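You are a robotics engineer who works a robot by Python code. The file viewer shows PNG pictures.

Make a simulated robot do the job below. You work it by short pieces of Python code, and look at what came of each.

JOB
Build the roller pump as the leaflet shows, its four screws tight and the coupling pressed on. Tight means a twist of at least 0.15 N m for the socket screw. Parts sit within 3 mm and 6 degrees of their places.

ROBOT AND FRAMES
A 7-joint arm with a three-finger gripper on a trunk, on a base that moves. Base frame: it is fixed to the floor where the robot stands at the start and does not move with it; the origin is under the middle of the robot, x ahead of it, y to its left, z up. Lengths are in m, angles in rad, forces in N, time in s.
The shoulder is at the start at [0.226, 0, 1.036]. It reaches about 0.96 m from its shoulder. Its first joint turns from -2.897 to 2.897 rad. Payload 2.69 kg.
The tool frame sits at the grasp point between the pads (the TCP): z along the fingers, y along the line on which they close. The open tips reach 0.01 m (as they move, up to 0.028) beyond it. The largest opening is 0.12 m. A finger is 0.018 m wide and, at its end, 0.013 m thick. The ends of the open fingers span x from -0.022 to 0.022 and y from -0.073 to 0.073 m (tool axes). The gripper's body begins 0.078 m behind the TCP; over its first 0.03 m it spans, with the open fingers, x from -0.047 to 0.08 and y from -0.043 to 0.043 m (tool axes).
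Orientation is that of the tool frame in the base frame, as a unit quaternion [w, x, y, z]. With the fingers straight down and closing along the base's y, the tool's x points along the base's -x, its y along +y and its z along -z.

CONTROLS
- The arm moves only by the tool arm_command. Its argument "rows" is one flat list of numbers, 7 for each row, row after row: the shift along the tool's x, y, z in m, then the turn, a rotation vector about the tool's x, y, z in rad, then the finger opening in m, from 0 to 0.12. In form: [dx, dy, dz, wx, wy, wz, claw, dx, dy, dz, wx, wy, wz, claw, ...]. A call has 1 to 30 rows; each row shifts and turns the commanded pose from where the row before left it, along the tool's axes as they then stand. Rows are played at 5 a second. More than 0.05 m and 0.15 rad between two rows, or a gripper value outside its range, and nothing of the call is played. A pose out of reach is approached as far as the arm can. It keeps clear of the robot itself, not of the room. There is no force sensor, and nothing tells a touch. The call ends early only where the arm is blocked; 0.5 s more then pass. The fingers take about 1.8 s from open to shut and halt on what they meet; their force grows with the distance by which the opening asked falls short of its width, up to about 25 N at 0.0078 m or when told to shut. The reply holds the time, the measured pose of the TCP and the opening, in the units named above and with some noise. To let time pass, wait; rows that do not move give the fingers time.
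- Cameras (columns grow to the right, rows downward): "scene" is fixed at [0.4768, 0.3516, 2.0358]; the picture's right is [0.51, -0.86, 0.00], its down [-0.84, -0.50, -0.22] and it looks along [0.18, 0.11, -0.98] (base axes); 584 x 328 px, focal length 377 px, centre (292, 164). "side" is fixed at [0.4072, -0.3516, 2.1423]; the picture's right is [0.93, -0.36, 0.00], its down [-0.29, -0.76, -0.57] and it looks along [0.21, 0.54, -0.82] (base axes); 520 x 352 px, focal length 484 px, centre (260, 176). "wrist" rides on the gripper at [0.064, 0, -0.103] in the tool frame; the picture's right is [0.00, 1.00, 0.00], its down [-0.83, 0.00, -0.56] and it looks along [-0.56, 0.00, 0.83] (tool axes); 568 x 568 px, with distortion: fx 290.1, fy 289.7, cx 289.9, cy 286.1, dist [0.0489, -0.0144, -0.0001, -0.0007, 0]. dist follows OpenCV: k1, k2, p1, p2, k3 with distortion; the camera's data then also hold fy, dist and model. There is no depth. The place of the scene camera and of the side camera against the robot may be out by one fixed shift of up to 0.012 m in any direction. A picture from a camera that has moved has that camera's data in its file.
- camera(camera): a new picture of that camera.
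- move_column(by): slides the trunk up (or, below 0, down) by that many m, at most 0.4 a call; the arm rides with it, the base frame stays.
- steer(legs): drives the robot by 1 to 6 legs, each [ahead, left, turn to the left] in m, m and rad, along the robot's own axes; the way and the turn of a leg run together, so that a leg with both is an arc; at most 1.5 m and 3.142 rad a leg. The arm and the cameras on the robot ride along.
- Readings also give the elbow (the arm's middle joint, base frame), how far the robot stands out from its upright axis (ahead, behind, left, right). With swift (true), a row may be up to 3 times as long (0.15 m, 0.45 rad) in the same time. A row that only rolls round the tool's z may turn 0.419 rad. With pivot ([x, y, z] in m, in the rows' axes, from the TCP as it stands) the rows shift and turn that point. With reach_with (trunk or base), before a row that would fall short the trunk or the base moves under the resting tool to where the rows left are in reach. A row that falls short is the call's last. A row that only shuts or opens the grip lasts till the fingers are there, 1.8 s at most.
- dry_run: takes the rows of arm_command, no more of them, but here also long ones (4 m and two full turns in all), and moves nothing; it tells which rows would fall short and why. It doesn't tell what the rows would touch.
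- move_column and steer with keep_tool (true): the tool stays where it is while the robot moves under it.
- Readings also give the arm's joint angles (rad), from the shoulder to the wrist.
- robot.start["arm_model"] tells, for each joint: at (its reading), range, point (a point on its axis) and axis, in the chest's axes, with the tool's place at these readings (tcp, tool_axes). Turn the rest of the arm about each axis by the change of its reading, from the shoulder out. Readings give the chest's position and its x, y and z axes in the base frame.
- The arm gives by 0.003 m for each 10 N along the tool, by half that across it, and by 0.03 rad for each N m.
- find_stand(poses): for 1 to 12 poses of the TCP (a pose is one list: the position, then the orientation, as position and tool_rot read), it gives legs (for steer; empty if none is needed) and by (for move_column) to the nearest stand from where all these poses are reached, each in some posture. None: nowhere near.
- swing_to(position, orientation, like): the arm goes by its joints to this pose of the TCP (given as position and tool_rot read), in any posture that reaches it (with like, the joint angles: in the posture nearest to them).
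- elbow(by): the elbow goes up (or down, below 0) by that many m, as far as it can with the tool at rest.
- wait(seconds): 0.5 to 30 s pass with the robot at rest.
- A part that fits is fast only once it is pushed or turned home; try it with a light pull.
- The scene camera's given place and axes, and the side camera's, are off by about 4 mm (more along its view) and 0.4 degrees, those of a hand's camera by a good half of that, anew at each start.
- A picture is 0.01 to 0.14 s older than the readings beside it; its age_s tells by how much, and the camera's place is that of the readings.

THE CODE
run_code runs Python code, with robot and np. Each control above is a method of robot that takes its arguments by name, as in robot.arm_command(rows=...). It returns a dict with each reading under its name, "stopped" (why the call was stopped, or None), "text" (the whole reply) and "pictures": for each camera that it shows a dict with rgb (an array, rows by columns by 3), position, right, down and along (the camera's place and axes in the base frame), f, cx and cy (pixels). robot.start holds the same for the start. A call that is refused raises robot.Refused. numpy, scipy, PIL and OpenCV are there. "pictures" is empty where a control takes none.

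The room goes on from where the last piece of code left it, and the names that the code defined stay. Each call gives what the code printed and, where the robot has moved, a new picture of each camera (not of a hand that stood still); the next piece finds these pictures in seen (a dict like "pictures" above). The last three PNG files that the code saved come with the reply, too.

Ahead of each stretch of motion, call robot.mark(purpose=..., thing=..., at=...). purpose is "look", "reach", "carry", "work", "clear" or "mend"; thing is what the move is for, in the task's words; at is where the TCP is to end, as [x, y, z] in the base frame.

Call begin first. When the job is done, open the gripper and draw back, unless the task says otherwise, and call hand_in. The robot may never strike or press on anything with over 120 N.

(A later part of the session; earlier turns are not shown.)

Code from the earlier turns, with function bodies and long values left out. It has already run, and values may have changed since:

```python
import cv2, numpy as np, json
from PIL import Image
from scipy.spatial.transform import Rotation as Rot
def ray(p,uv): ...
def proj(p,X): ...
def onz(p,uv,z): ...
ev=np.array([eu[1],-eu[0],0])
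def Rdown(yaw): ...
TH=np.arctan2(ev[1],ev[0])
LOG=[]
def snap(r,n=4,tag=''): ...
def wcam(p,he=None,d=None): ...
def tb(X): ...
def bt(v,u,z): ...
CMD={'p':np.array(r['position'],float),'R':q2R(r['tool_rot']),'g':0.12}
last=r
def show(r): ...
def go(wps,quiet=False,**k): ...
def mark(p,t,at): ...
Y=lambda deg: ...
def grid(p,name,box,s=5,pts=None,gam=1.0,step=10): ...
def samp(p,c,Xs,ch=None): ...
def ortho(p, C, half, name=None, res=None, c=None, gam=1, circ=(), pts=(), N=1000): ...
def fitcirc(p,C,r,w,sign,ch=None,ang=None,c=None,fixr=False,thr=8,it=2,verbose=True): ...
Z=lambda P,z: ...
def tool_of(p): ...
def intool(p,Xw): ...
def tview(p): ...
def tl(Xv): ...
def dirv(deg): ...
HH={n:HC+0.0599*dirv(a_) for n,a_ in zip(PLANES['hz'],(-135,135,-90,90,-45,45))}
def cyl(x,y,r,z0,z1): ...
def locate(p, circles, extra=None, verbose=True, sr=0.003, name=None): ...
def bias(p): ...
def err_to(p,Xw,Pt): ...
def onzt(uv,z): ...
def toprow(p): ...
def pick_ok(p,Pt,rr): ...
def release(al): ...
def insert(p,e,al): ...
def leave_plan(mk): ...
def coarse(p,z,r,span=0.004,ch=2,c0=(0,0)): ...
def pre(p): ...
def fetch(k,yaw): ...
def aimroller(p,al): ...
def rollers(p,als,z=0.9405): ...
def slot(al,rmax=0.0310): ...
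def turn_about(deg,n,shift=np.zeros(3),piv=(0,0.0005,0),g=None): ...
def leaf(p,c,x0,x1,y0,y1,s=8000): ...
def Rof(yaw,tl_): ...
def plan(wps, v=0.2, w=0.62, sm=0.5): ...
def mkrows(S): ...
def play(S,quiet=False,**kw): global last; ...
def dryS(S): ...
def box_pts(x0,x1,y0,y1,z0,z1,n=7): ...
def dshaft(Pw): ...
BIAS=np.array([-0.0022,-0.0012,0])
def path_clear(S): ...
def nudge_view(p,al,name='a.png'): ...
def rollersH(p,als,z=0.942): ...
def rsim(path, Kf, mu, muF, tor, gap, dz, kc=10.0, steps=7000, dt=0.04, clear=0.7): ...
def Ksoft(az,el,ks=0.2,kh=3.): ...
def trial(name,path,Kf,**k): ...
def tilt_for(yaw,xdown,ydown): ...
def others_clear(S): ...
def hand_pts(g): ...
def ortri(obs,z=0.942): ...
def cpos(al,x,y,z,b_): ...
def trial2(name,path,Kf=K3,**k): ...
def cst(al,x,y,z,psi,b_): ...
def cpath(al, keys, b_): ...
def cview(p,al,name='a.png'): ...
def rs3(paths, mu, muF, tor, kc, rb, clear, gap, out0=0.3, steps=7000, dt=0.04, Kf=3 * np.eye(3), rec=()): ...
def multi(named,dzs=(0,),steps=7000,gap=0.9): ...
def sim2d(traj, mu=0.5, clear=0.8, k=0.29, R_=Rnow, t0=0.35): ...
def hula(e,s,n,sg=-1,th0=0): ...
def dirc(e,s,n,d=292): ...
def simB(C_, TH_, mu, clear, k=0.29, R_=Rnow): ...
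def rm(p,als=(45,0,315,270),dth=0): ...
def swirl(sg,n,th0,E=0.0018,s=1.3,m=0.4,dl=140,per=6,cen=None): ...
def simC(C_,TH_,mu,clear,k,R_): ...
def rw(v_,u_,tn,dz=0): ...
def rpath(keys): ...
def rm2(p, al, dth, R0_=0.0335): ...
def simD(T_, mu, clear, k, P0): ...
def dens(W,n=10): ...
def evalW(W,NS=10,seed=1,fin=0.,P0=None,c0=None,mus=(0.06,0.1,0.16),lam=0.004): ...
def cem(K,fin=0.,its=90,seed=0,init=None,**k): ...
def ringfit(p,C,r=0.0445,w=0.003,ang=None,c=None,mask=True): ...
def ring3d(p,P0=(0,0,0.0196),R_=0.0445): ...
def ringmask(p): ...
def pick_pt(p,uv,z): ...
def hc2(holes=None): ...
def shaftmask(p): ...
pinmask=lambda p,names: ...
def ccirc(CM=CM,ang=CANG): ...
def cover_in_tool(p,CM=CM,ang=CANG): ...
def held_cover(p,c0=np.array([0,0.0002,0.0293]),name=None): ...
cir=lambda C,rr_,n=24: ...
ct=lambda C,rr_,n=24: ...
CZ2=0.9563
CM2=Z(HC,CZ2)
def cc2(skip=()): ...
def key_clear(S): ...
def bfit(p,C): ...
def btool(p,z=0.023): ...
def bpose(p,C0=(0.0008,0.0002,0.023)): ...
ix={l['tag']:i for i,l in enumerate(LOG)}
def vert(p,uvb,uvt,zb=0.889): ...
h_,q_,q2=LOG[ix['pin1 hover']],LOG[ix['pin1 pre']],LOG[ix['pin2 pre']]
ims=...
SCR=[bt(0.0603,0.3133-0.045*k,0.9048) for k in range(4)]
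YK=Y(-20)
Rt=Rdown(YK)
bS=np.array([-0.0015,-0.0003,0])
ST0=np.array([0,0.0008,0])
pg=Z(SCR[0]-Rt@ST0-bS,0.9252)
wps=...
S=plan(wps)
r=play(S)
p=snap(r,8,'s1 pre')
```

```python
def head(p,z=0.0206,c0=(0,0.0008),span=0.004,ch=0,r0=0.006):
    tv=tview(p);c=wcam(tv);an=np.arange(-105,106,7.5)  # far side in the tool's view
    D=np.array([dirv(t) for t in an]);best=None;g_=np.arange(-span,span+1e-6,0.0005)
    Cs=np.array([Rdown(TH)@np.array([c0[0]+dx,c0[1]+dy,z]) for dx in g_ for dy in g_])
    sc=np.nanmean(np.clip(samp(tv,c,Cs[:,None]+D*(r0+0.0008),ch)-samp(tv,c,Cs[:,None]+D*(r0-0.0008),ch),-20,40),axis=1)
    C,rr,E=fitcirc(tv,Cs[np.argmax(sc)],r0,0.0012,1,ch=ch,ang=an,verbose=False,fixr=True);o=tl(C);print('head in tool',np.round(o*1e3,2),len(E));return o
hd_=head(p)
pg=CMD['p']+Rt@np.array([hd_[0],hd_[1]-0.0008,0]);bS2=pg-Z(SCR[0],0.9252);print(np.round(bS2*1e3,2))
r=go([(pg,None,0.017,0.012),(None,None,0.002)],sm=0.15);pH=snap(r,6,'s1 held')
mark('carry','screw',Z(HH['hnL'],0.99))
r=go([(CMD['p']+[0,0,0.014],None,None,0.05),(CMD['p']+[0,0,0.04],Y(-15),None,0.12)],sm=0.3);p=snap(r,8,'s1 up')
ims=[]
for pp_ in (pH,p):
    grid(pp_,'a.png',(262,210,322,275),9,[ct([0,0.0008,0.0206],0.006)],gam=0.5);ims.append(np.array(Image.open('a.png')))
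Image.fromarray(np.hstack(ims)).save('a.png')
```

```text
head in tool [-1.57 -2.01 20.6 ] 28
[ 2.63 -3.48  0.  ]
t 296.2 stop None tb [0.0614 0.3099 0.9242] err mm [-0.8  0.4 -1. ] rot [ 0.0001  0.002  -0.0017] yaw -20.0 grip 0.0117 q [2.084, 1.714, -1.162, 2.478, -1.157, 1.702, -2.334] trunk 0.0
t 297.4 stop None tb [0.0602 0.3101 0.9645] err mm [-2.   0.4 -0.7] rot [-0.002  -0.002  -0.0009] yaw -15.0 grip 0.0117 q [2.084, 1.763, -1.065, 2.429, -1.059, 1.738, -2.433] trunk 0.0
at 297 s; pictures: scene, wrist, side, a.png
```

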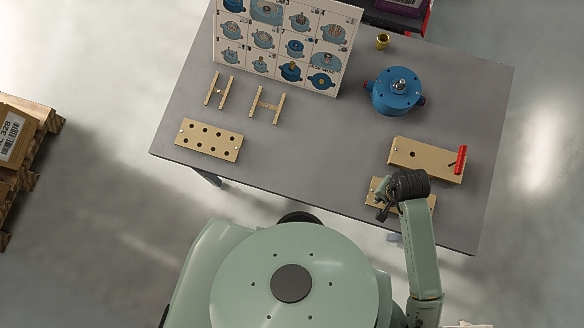

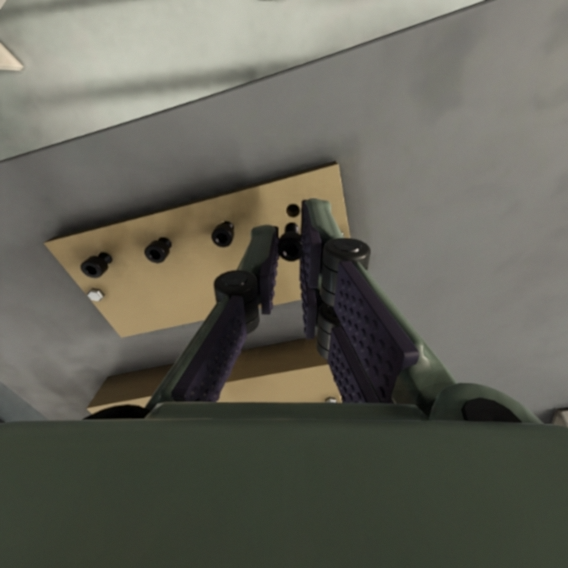

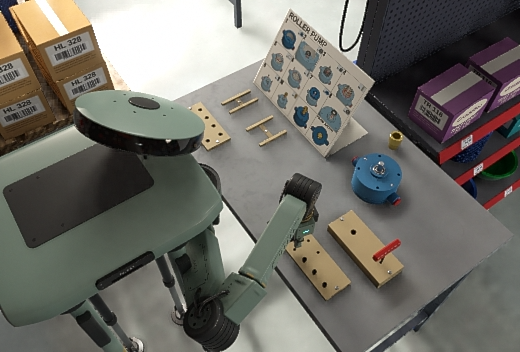

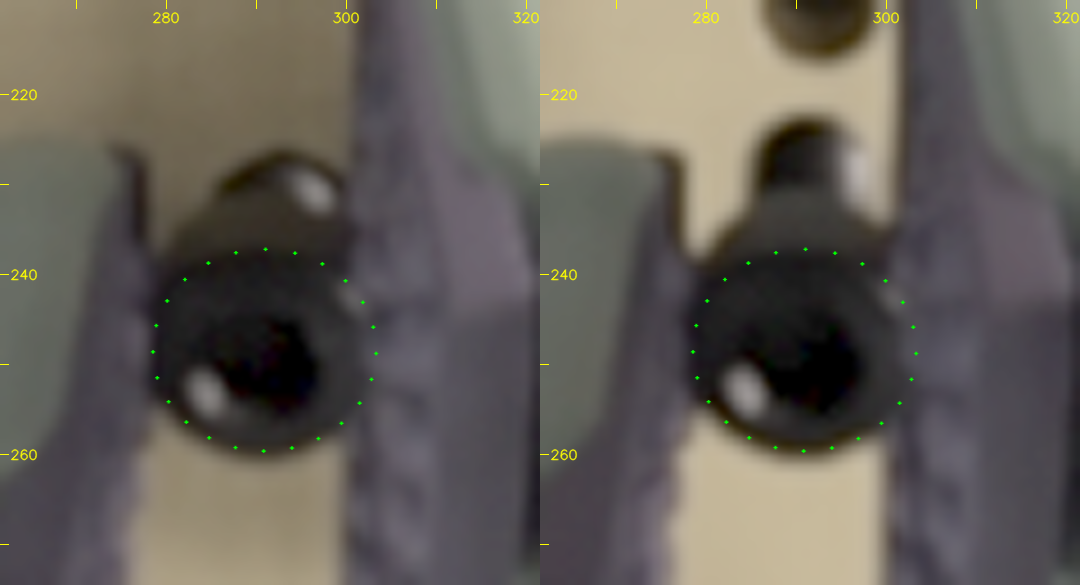

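```python
hd_=head(p,z=0.02,span=0.001)
for z_ in (0.043,0.044,0.045): print(np.round(onzt((291.5,222.2),z_)*1e3,2))
SB=onzt((291.5,222.2),0.044)-[0.0036,0,-0.001];print('tip',np.round(SB*1e3,2))
HS={k:CM2+0.0599*dirv(t-0.16) for k,t in (('nL',135),('fR',315),('nR',225),('fL',45))}
Y0=Y(0);Rt=Rdown(Y0);hole=HS['nL']
ph=Z(hole-Rt@SB-BIAS,CZ2+SB[2]+0.005)
wps=[(bt(0.13,0.335,1.01),Y(-10),None,0.2),(Z(ph,1.028)-0.035*ev,Y0,None,0.24),(Z(ph,1.022),None,None,0.15),(ph,None,None,0.05)]
S=plan(wps);print(path_clear(S+np.r_[BIAS,0,0,0,0]));dryS(S)
r=play(S);p=snap(r,8,'s1 over')
EXS=[cyl(0,0.0007,0.007,0.019,0.029),cyl(SB[0],SB[1],0.0045,0.028,0.046)]
locate(p,cc2(),shaftmask(p)+EXS,name='b.png');e=err_to(p,hole,SB);print('bias',np.round(bias(p)*1e3,2),'err',np.round(e*1e3,2),'in tool',np.round(intool(p,hole)*1e3,2))
c=wcam(p);grid(p,'a.png',(262,200,322,275),12,[cir(hole,0.00425),ct(SB-[0,0,0.001],0.0036)],gam=0.6)
```

```text
head in tool [-0.34  0.37 20.  ] 25
[ 4.65  1.07 43.  ]
[ 4.26  1.08 44.  ]
[ 3.86  1.08 45.  ]
tip [ 0.66  1.08 45.  ]
0.034554486893658136
12 every row is in reach
t 300.0 stop None tb [0.363  0.3957 1.0055] err mm [ 0.2 -2.  -0.8] rot [ 0.0018  0.0022 -0.0103] yaw 0.0 grip 0.0117 q [1.112, 1.925, -1.365, 1.635, -1.196, 1.738, -2.534] trunk 0.0
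locate d mm/mrad [-1.56  1.08  0.62  0.98 -3.75 -0.92] n 169 in 147 mad 0.079 dr [-0.22  0.24  0.02  0.    0.06]
bias [-1.36 -0.91 -0.18] err [-0.92 -0.43 -4.82] in tool [ 1.66  0.85 49.82]
at 300 s; pictures: scene, wrist, side, b.png, a.png
```

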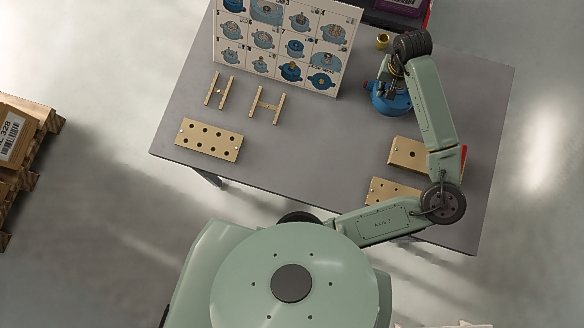

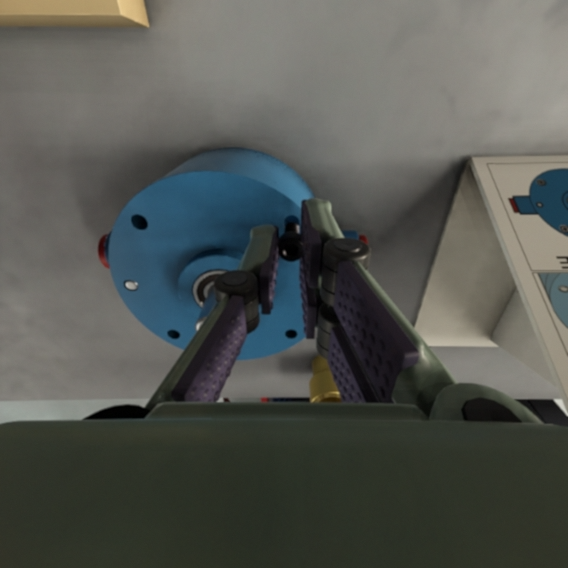

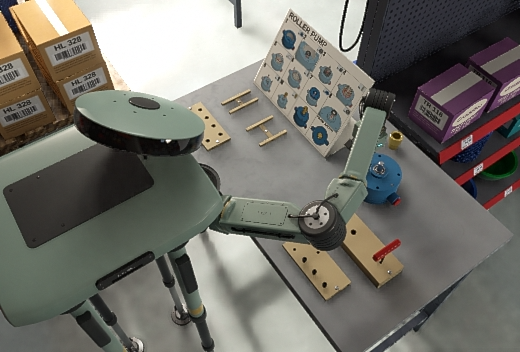

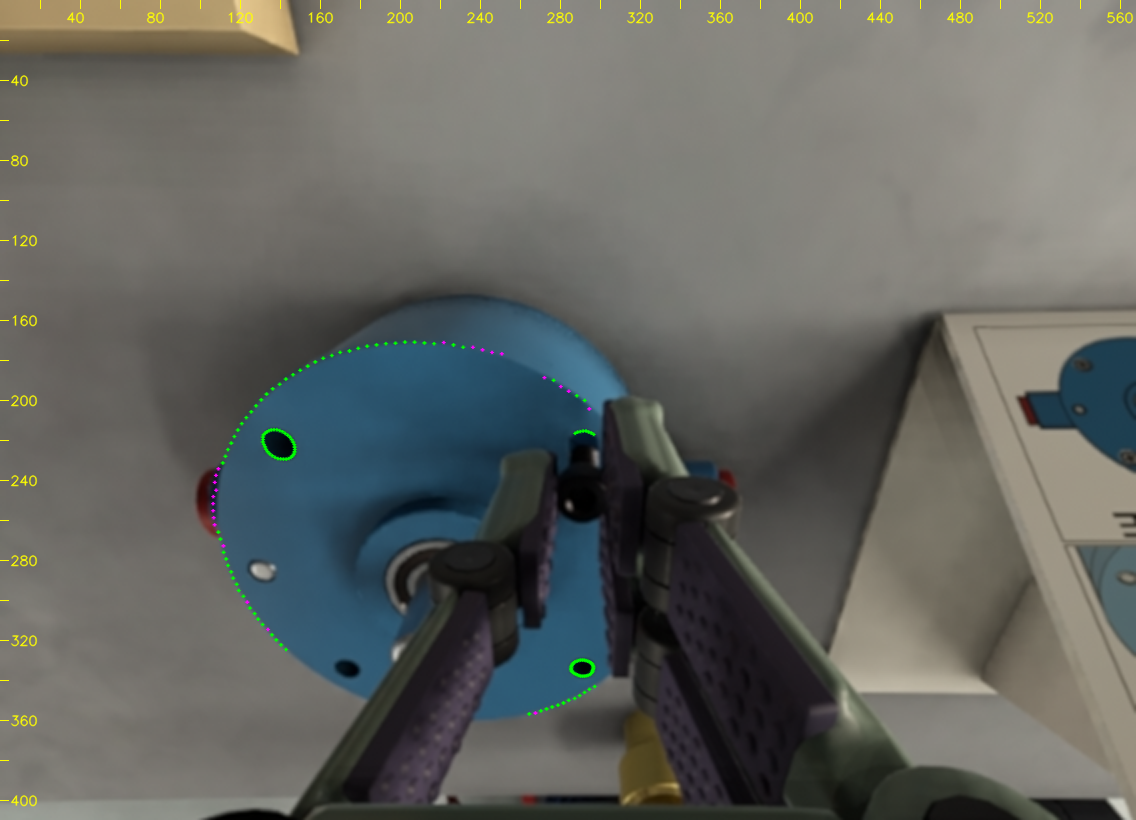

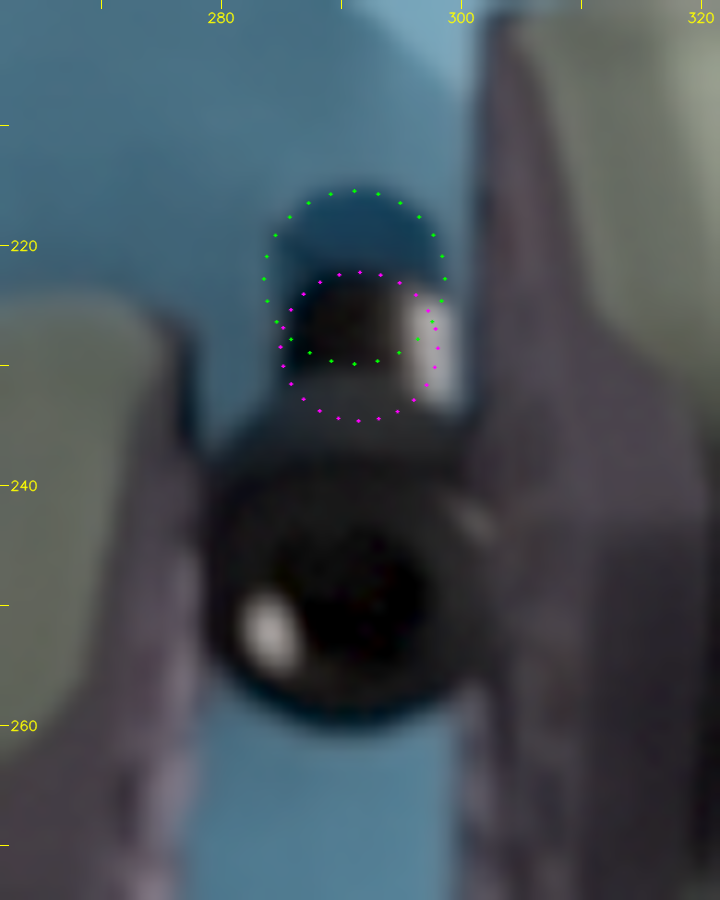

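```python
pd=CMD['p']+Rt@np.array([0.0013,-0.0002,0])
r=go([(pd+[0,0,-0.003],None,None,0.02),(pd+[0,0,-0.018],None,None,0.025)],sm=0.25);p=snap(r,8,'s1 in')
def sview(p,hole,name='a.png',skip=()):
    locate(p,cc2(skip),shaftmask(p)+EXS+scrmask(p),verbose=False);it_=intool(p,hole);t_,R_=tool_of(p)
    ye=Rot.from_matrix(R_@CMD['R'].T).as_rotvec()
    print('bias',np.round(bias(p)*1e3,2),'hole in tool',np.round(it_*1e3,2),'rot err mrad',np.round(ye*1e3,1))
    c=wcam(p);grid(p,name,(255,205,325,280),11,[proj(c,hole+0.00425*np.array([dirv(t) for t in range(0,360,15)])),ct([0,0.0005,0.02],0.006)],gam=0.5);return it_
DONE=[]
def scrmask(p): return [[intool(p,q_) for q_ in cyl(HS[n][0],HS[n][1],0.008,CZ2,CZ2+0.015)] for n in DONE]
it_=sview(p,hole,skip=(135,));head(p,z=0.02,span=0.001)
```

```text
t 301.4 stop None tb [0.3616 0.3973 0.9873] err mm [-0.4 -0.3 -1. ] rot [ 0.002   0.0002 -0.0103] yaw 0.0 grip 0.0117 q [1.122, 1.901, -1.382, 1.67, -1.216, 1.712, -2.52] trunk 0.0
bias [-1.68 -0.07  0.22] hole in tool [ 0.22  0.21 32.22] rot err mrad [  3.   -2.4 -12.1]
head in tool [-0.43  0.59 20.  ] 21
at 301 s; pictures: scene, wrist, side, a.png
```

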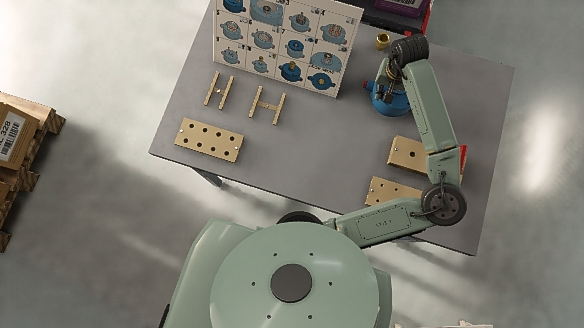

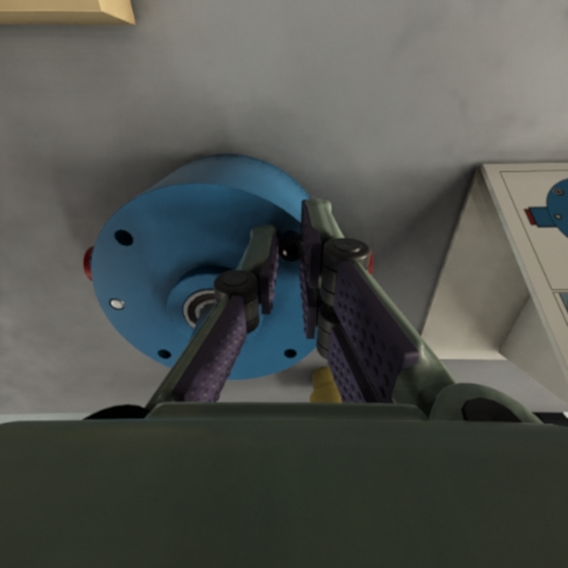

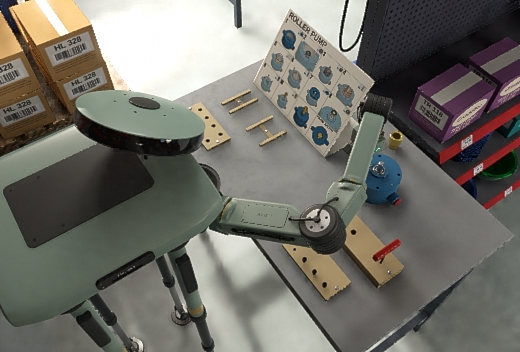

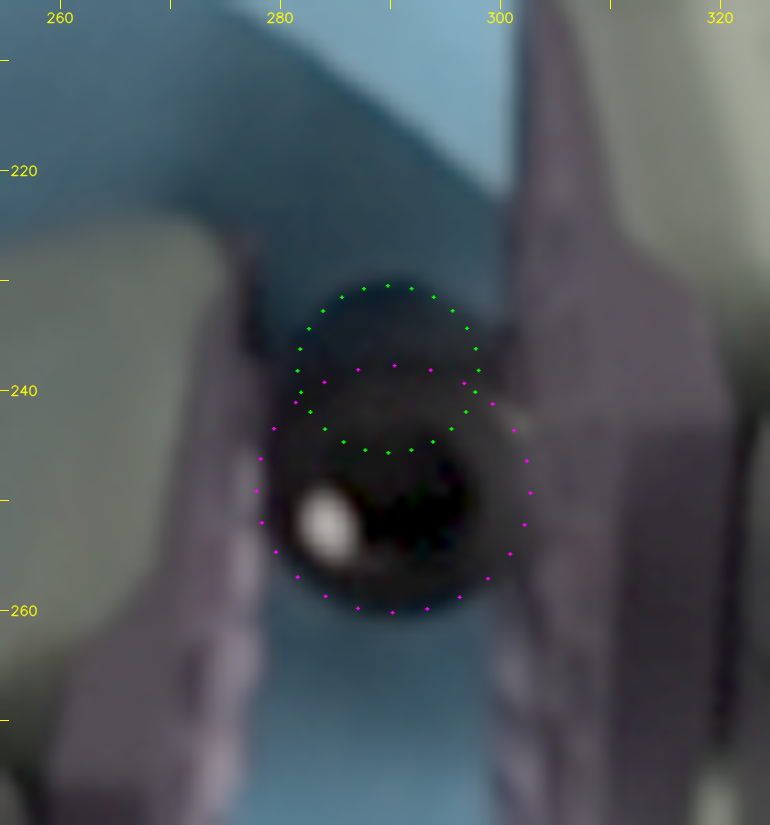

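```python
r=go([(CMD['p']+[0,0,-0.003]+Rt@np.array([0.0002,-0.0003,0]),None,None,0.012)],sm=0.15);p=snap(r,8,'s1 in2')
it_=sview(p,hole,skip=(135,));head(p,z=0.02,span=0.001)
```

```text
t 302.1 stop None tb [0.3616 0.3973 0.9873] err mm [-0.2  0.   2. ] rot [ 0.002   0.0002 -0.0103] yaw 0.0 grip 0.0117 q [1.121, 1.901, -1.382, 1.67, -1.218, 1.712, -2.52] trunk 0.0
bias [-1.55  0.23  3.14] hole in tool [ 0.24  0.24 32.14] rot err mrad [  3.6  -3.2 -12.3]
head in tool [-0.42  0.56 20.  ] 22
at 302 s; pictures: scene, wrist, side, a.png
```

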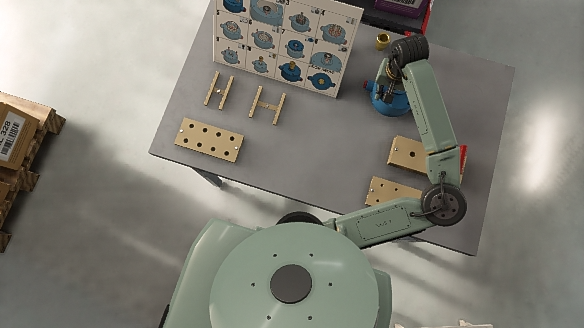

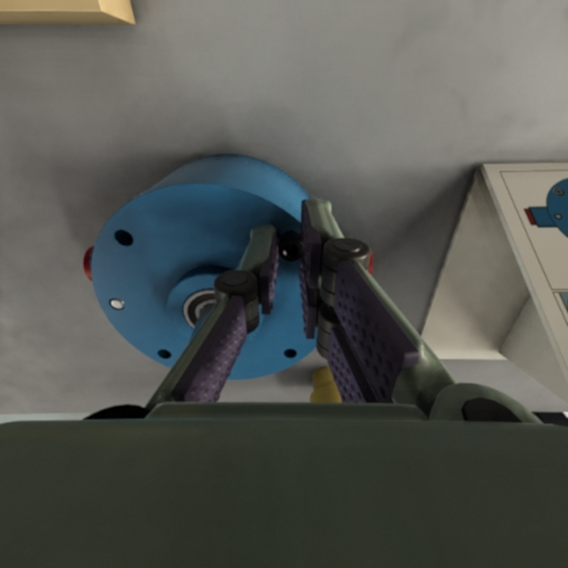

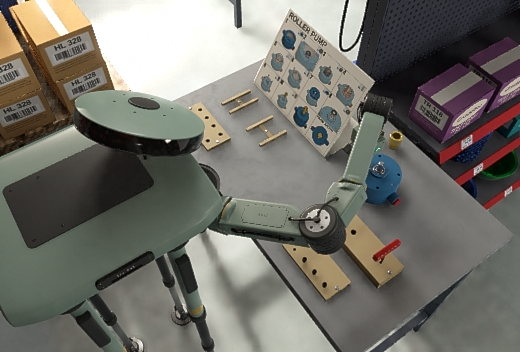

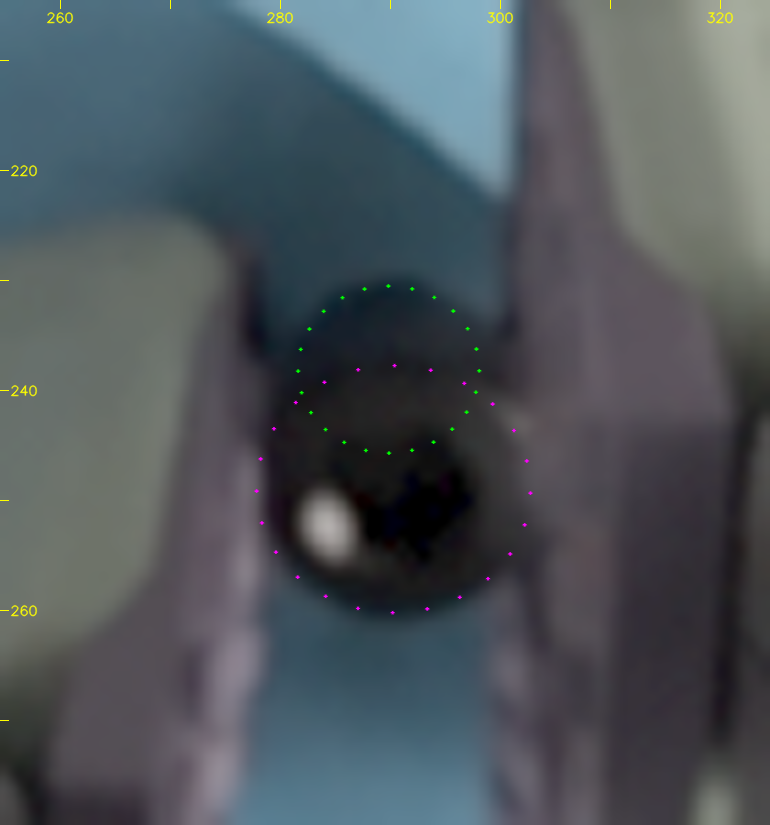

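```python
PIV=np.array([0,0.0004,0])
def rollrows(deg,g,step=0.4):
    a_=np.radians(abs(deg));n=int(np.ceil(a_/step+0.9));w_=np.ones(n)
    if n>2: w_[0]=w_[-1]=0.55
    return [[0,0,0,0,0,float(-np.sign(deg)*a_*x/w_.sum()),float(g)] for x in w_]
def runrows(rows,quiet=False,piv=PIV,**kw):
    # raw rows about a pivot, keeping CMD up to date
    global last
    for i in range(0,len(rows),30):
        ch=rows[i:i+30]
        r=robot.arm_command(rows=[float(x) for row in ch for x in row],pivot=[float(x) for x in piv],**kw)
        for row in ch:
            c_=CMD['p']+CMD['R']@(piv+np.array(row[:3]));CMD['yaw']=CMD['yaw']-row[5];CMD['R']=Rdown(CMD['yaw']);CMD['p']=c_-CMD['R']@piv;CMD['g']=row[6]
        last=r
        if r['stopped']: print('STOPPED',r['text']);show(r);raise RuntimeError('stopped')
    if not quiet: show(r)
    return r
mark('work','screw',CMD['p'])
r=runrows(rollrows(-303,0.002));p=snap(r,8,'s1 turn1')
it_=sview(p,hole,skip=(135,));head(p,z=0.02,span=0.001)
```

```text
t 305.5 stop None tb [0.3615 0.3985 0.9863] err mm [-0.8  1.   1. ] rot [ 0.0011 -0.0016 -0.001 ] yaw -303.0 grip 0.0111 q [1.134, 2.005, -1.477, 1.67, -1.127, 1.613, 2.721] trunk 0.0
bias [-1.23  0.48  2.42] hole in tool [ 0.4   0.65 31.42] rot err mrad [-1.7  1.5 -6. ]
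head in tool [-0.75  0.54 20.  ] 18
at 306 s; pictures: scene, wrist, side, a.png
```

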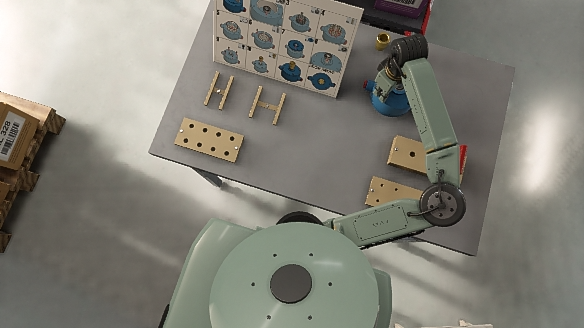

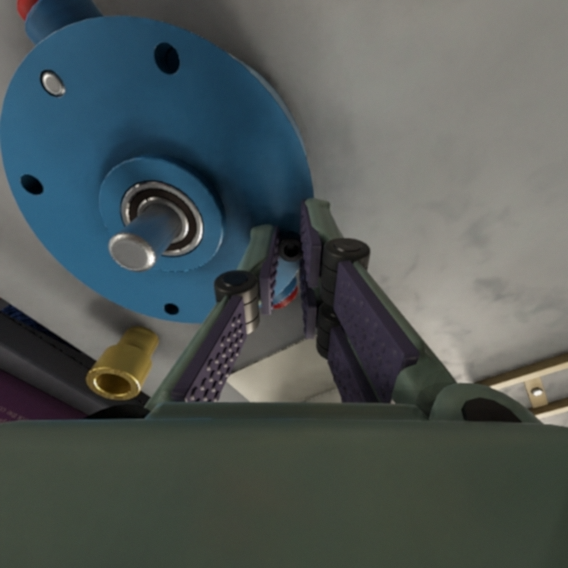

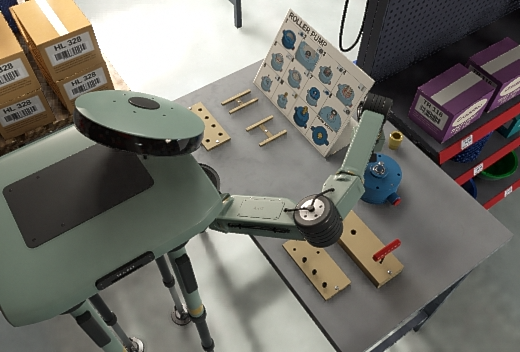

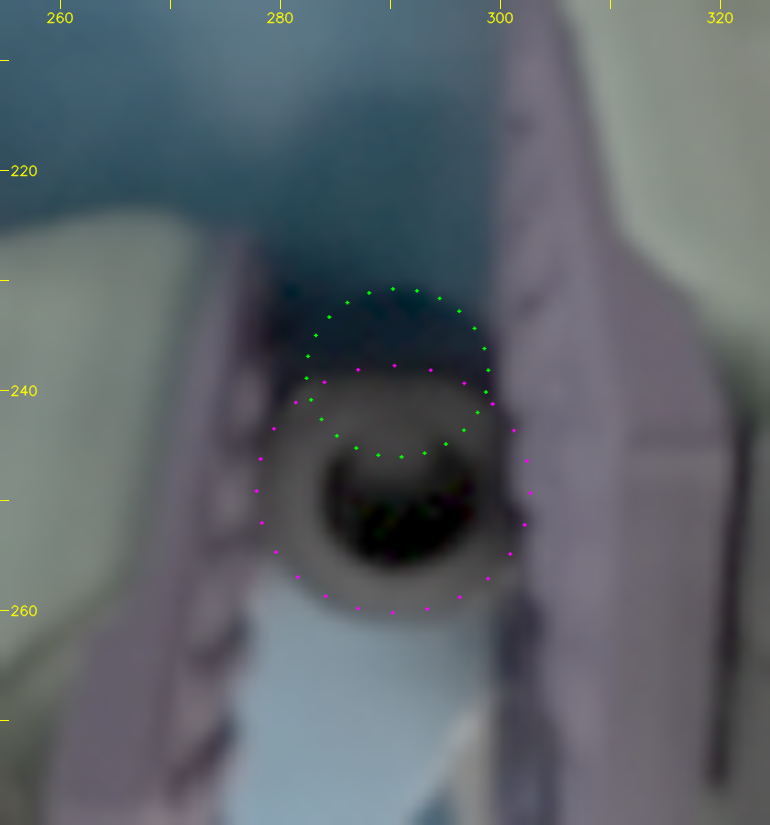

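```python
r=runrows([[0,0,0,0,0,0,0.018]]+rollrows(319,0.018));p=snap(r,10,'s1 back1')
it_=sview(p,hole,skip=(135,));hd_=head(p,z=0.017,span=0.002)
def hheight(p,hole,z0=0.012):
    # height of the head's top over the cover, taking the screw to stand on the hole's axis
    it_=intool(p,hole);z=it_[2]-z0
    for k in range(2):
        tv=tview(p);an=np.arange(-75,76,5.)
        C,rr,E=fitcirc(tv,Rdown(TH)@np.array([it_[0],it_[1],z]),0.006,0.0016,1,ch=2,ang=an,verbose=False,fixr=True,thr=5);o=tl(C)
        z+= (o[0]-it_[0])*(z+0.103)/(0.064-it_[0]+0.006)
    print('head top over cover',round((it_[2]-z)*1e3,2),'dy',round((o[1]-it_[1])*1e3,2),len(E));return it_[2]-z
for l in LOG[-4:]: hheight(l,hole)
```

```text
t 309.4 stop None tb [0.3606 0.3957 0.9863] err mm [-0.9 -1.8  1. ] rot [0.     0.     0.0014] yaw 16.0 grip 0.0176 q [1.101, 1.813, -1.312, 1.672, -1.295, 1.796, -2.784] trunk 0.0
bias [-1.63 -1.29  1.09] hole in tool [-0.71  1.66 30.09] rot err mrad [-0.6  1.  -2.5]
head in tool [-0.33  1.84 17.  ] 15
head top over cover 13.34 dy 0.43 24
head top over cover 13.31 dy 0.37 25
head top over cover 13.5 dy 0.02 23
head top over cover 12.85 dy 0.52 31
at 309 s; pictures: scene, wrist, side, a.png
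```

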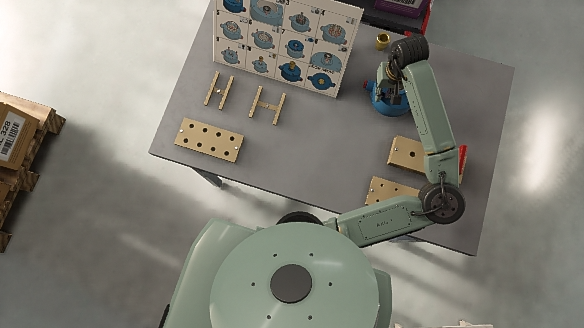

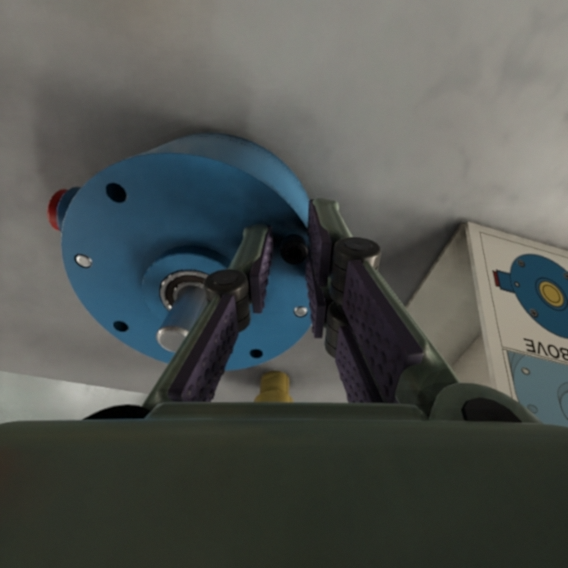

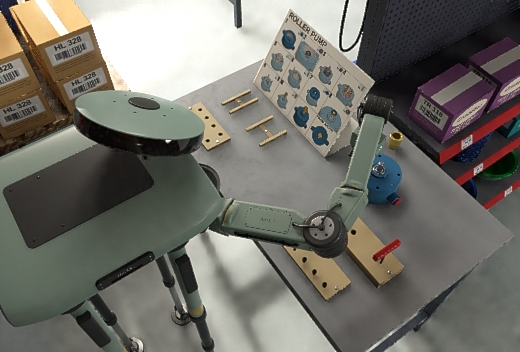

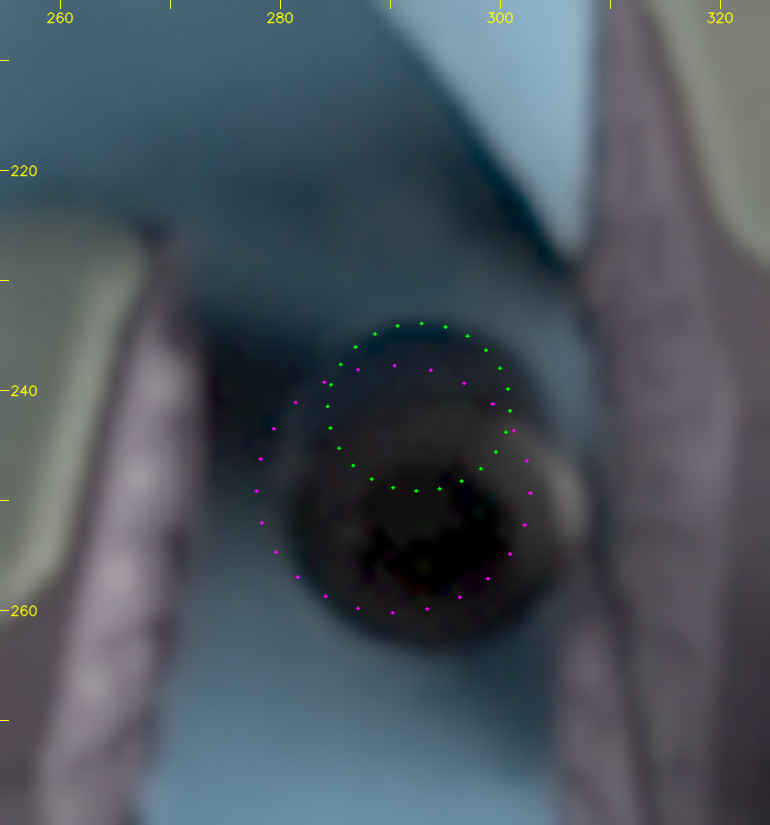

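```python
def stroke(deg,press=0.0012,shift=(0,0),back=True,gc=0.003,go_=0.018,tag='stroke',n=6):
    rows=[[shift[0],shift[1],0,0,0,0,gc]]
    if shift[0] or shift[1]: rows+=[[0,0,0,0,0,0,gc]]
    rows+=[[0,0,press,0,0,0,gc]]+rollrows(-deg,gc)
    r=runrows(rows,True);pe=snap(r,n,tag+' end')
    if back:
        r=runrows([[0,0,-press,0,0,0,go_],[0,0,0,0,0,0,go_]][:1 if press==0 else 2]+rollrows(deg,go_),True);return pe,snap(r,n+2,tag+' back')
    return pe,None
pe,p=stroke(325,shift=(-0.0004,0.0008),tag='s1 b')
show(last)
sview(pe,hole,'b.png',skip=(135,));hheight(pe,hole)
sview(p,hole,skip=(135,));hheight(p,hole)
```

```text
t 318.1 stop None tb [0.3618 0.3971 0.9855] err mm [-0.  -1.   0.2] rot [ 0.      0.     -0.0025] yaw 16.0 grip 0.0184 q [1.094, 1.794, -1.295, 1.674, -1.312, 1.815, -2.768] trunk 0.0
bias [-1.39 -0.74  0.15] hole in tool [-0.13  0.75 29.15] rot err mrad [ -5.6  -5.6 604.5]
head top over cover 11.42 dy -0.05 29
bias [-2.05 -0.19  1.22] hole in tool [-0.17 -0.31 30.22] rot err mrad [-1.1  1.5 -9.4]
head top over cover 11.6 dy 0.44 30
at 318 s; pictures: scene, wrist, side, b.png, a.png
```

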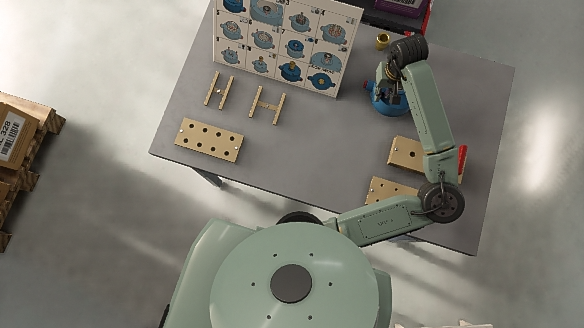

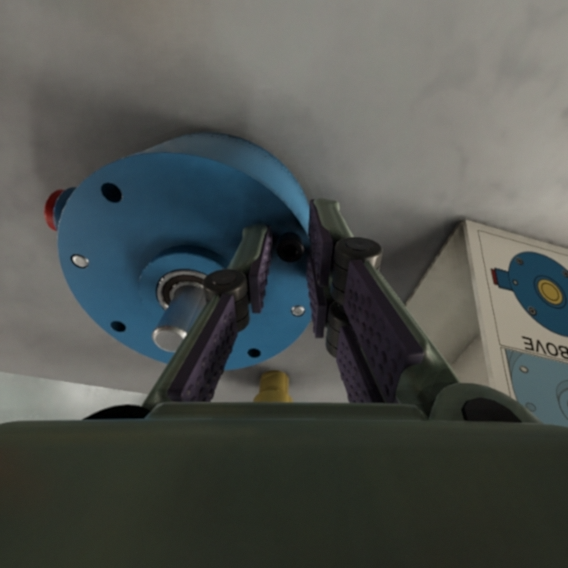

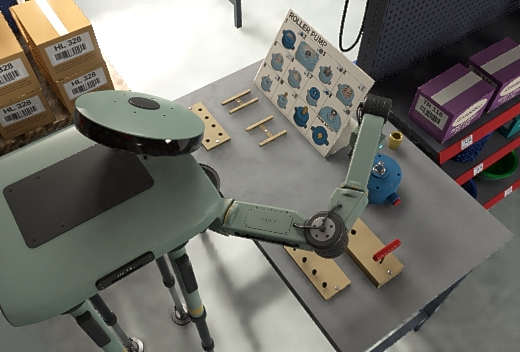

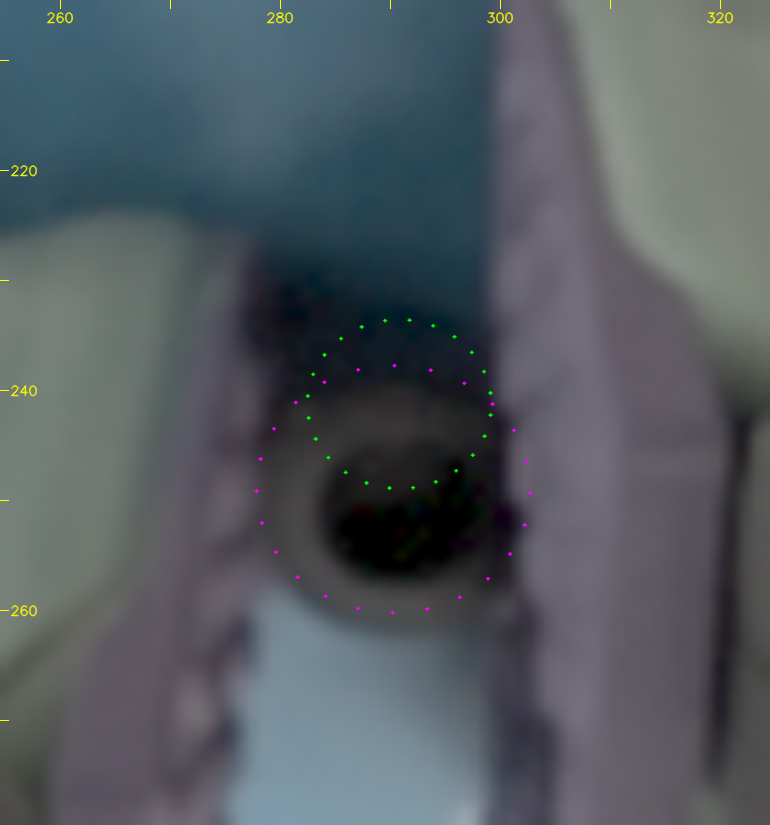

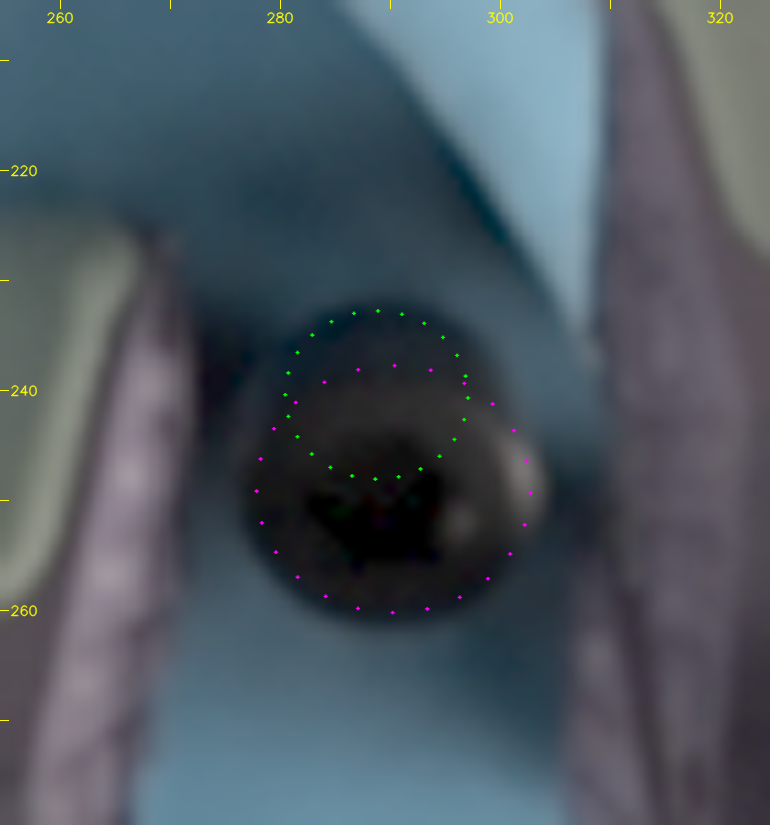

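```python
def strokes(n,deg=325,gc=0.003,go_=0.018,lastback=True):
    rows=[]
    for k in range(n):
        rows+=[[0,0,0,0,0,0,gc]]+rollrows(-deg,gc,0.415)
        if k<n-1 or lastback: rows+=[[0,0,0,0,0,0,go_]]+rollrows(deg,go_,0.415)
    return rows
def runsplit(rows,quiet=False):
    # split calls where the hand stands still anyway (at a change of grip)
    i=0
    while i<len(rows):
        j=min(i+30,len(rows))
        if j<len(rows):
            ks=[k for k in range(i+1,j+1) if rows[k][6]!=rows[k-1][6]]
            if ks: j=ks[-1]
        r=runrows(rows[i:j],True);i=j
    if not quiet: show(r)
    return r
print(len(strokes(1)))
r=runsplit([[0,-0.0003,0,0,0,0,0.018]][:0]+strokes(3));p=snap(r,10,'s1 after5')
sview(p,hole,skip=(135,));hheight(p,hole,0.009)
```

```text
32
t 342.0 stop None tb [0.3613 0.3963 0.9865] err mm [-0.3 -1.9  1.2] rot [0.     0.     0.0014] yaw 16.0 grip 0.0176 q [1.098, 1.805, -1.304, 1.674, -1.304, 1.805, -2.775] trunk 0.0
bias [-1.95 -1.18  1.21] hole in tool [-0.57  0.6  30.21] rot err mrad [-0.9  1.8 -6.4]
head top over cover 8.85 dy 0.37 31
at 342 s; pictures: scene, wrist, side, a.png
```

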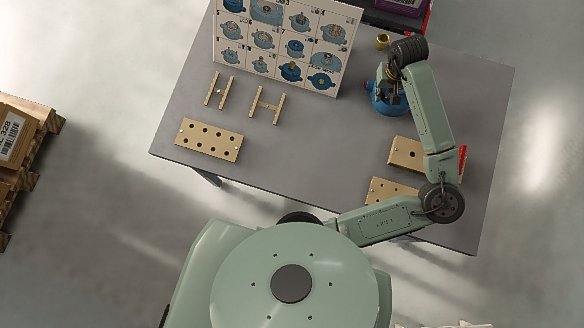

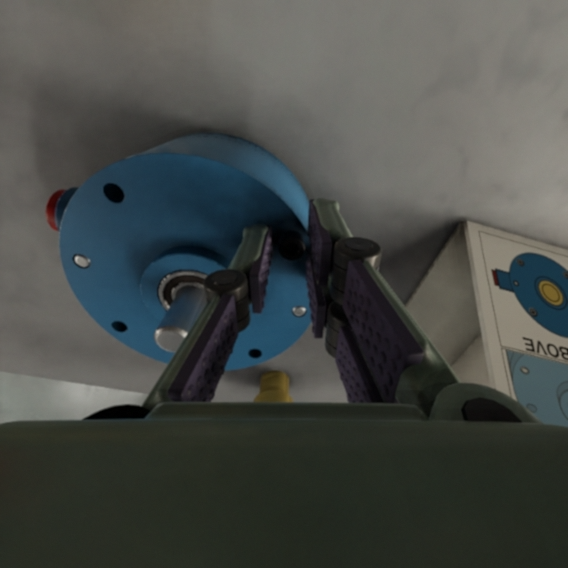

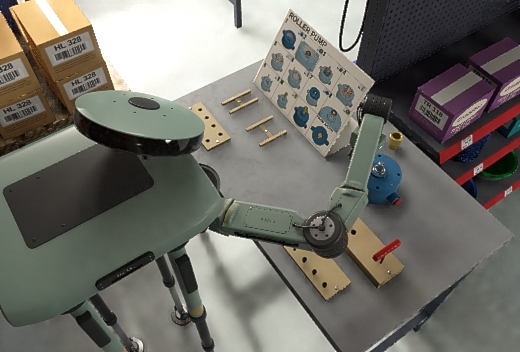

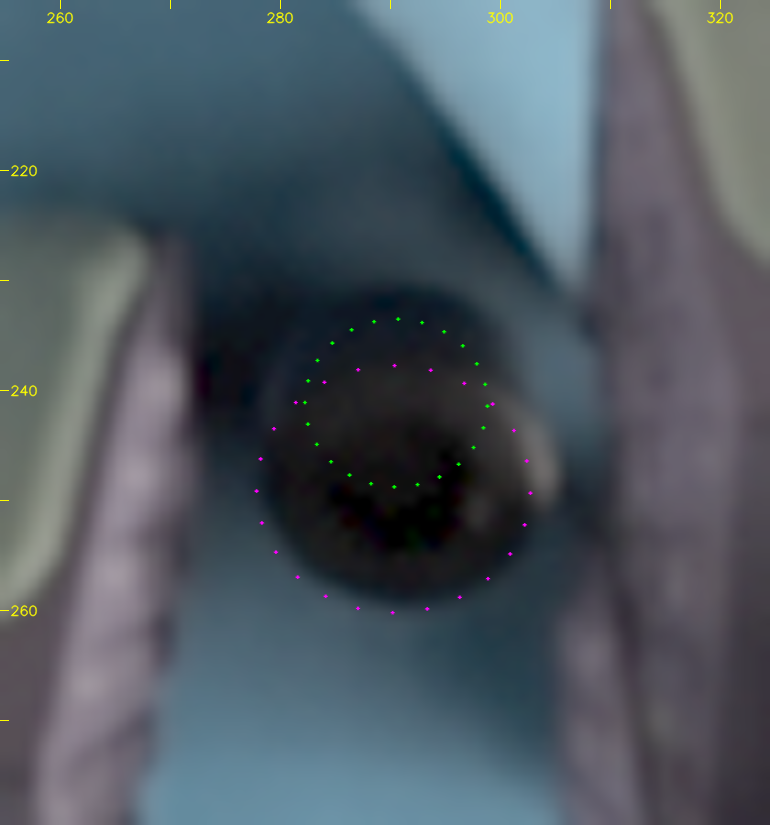

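```python
r=runrows([[0,0,0,0,0,0,0.0]]+rollrows(-180,0.0,0.415));pe=snap(r,10,'s1 half held')
sview(pe,hole,'b.png',skip=(135,));hheight(pe,hole,0.009)
r=runrows([[0,0,0,0,0,0,0.018]]);p=snap(r,10,'s1 half free')
sview(p,hole,skip=(135,));hheight(p,hole,0.009)
```

```text
t 344.9 stop None tb [0.3614 0.3979 0.9857] err mm [-0.2 -1.   0.4] rot [ 0.0024 -0.0014 -0.0088] yaw -164.0 grip 0.0116 q [1.133, 1.981, -1.454, 1.676, -1.148, 1.634, 0.314] trunk 0.0
bias [-1.16  0.12  0.53] hole in tool [-0.79  1.02 29.53] rot err mrad [  1.5   1.2 -10.8]
head top over cover 7.52 dy -0.11 19
t 345.4 stop None tb [0.3612 0.398  0.9862] err mm [-0.4 -1.   0.9] rot [ 0.0024 -0.0014 -0.0088] yaw -164.0 grip 0.0172 q [1.133, 1.981, -1.454, 1.676, -1.148, 1.634, 0.316] trunk 0.0
bias [-1.44  0.15  1.16] hole in tool [-0.57  1.18 30.16] rot err mrad [ 2.   0.9 -9.4]
head top over cover 7.83 dy -0.16 15
at 345 s; pictures: scene, wrist, side, b.png, a.png
```

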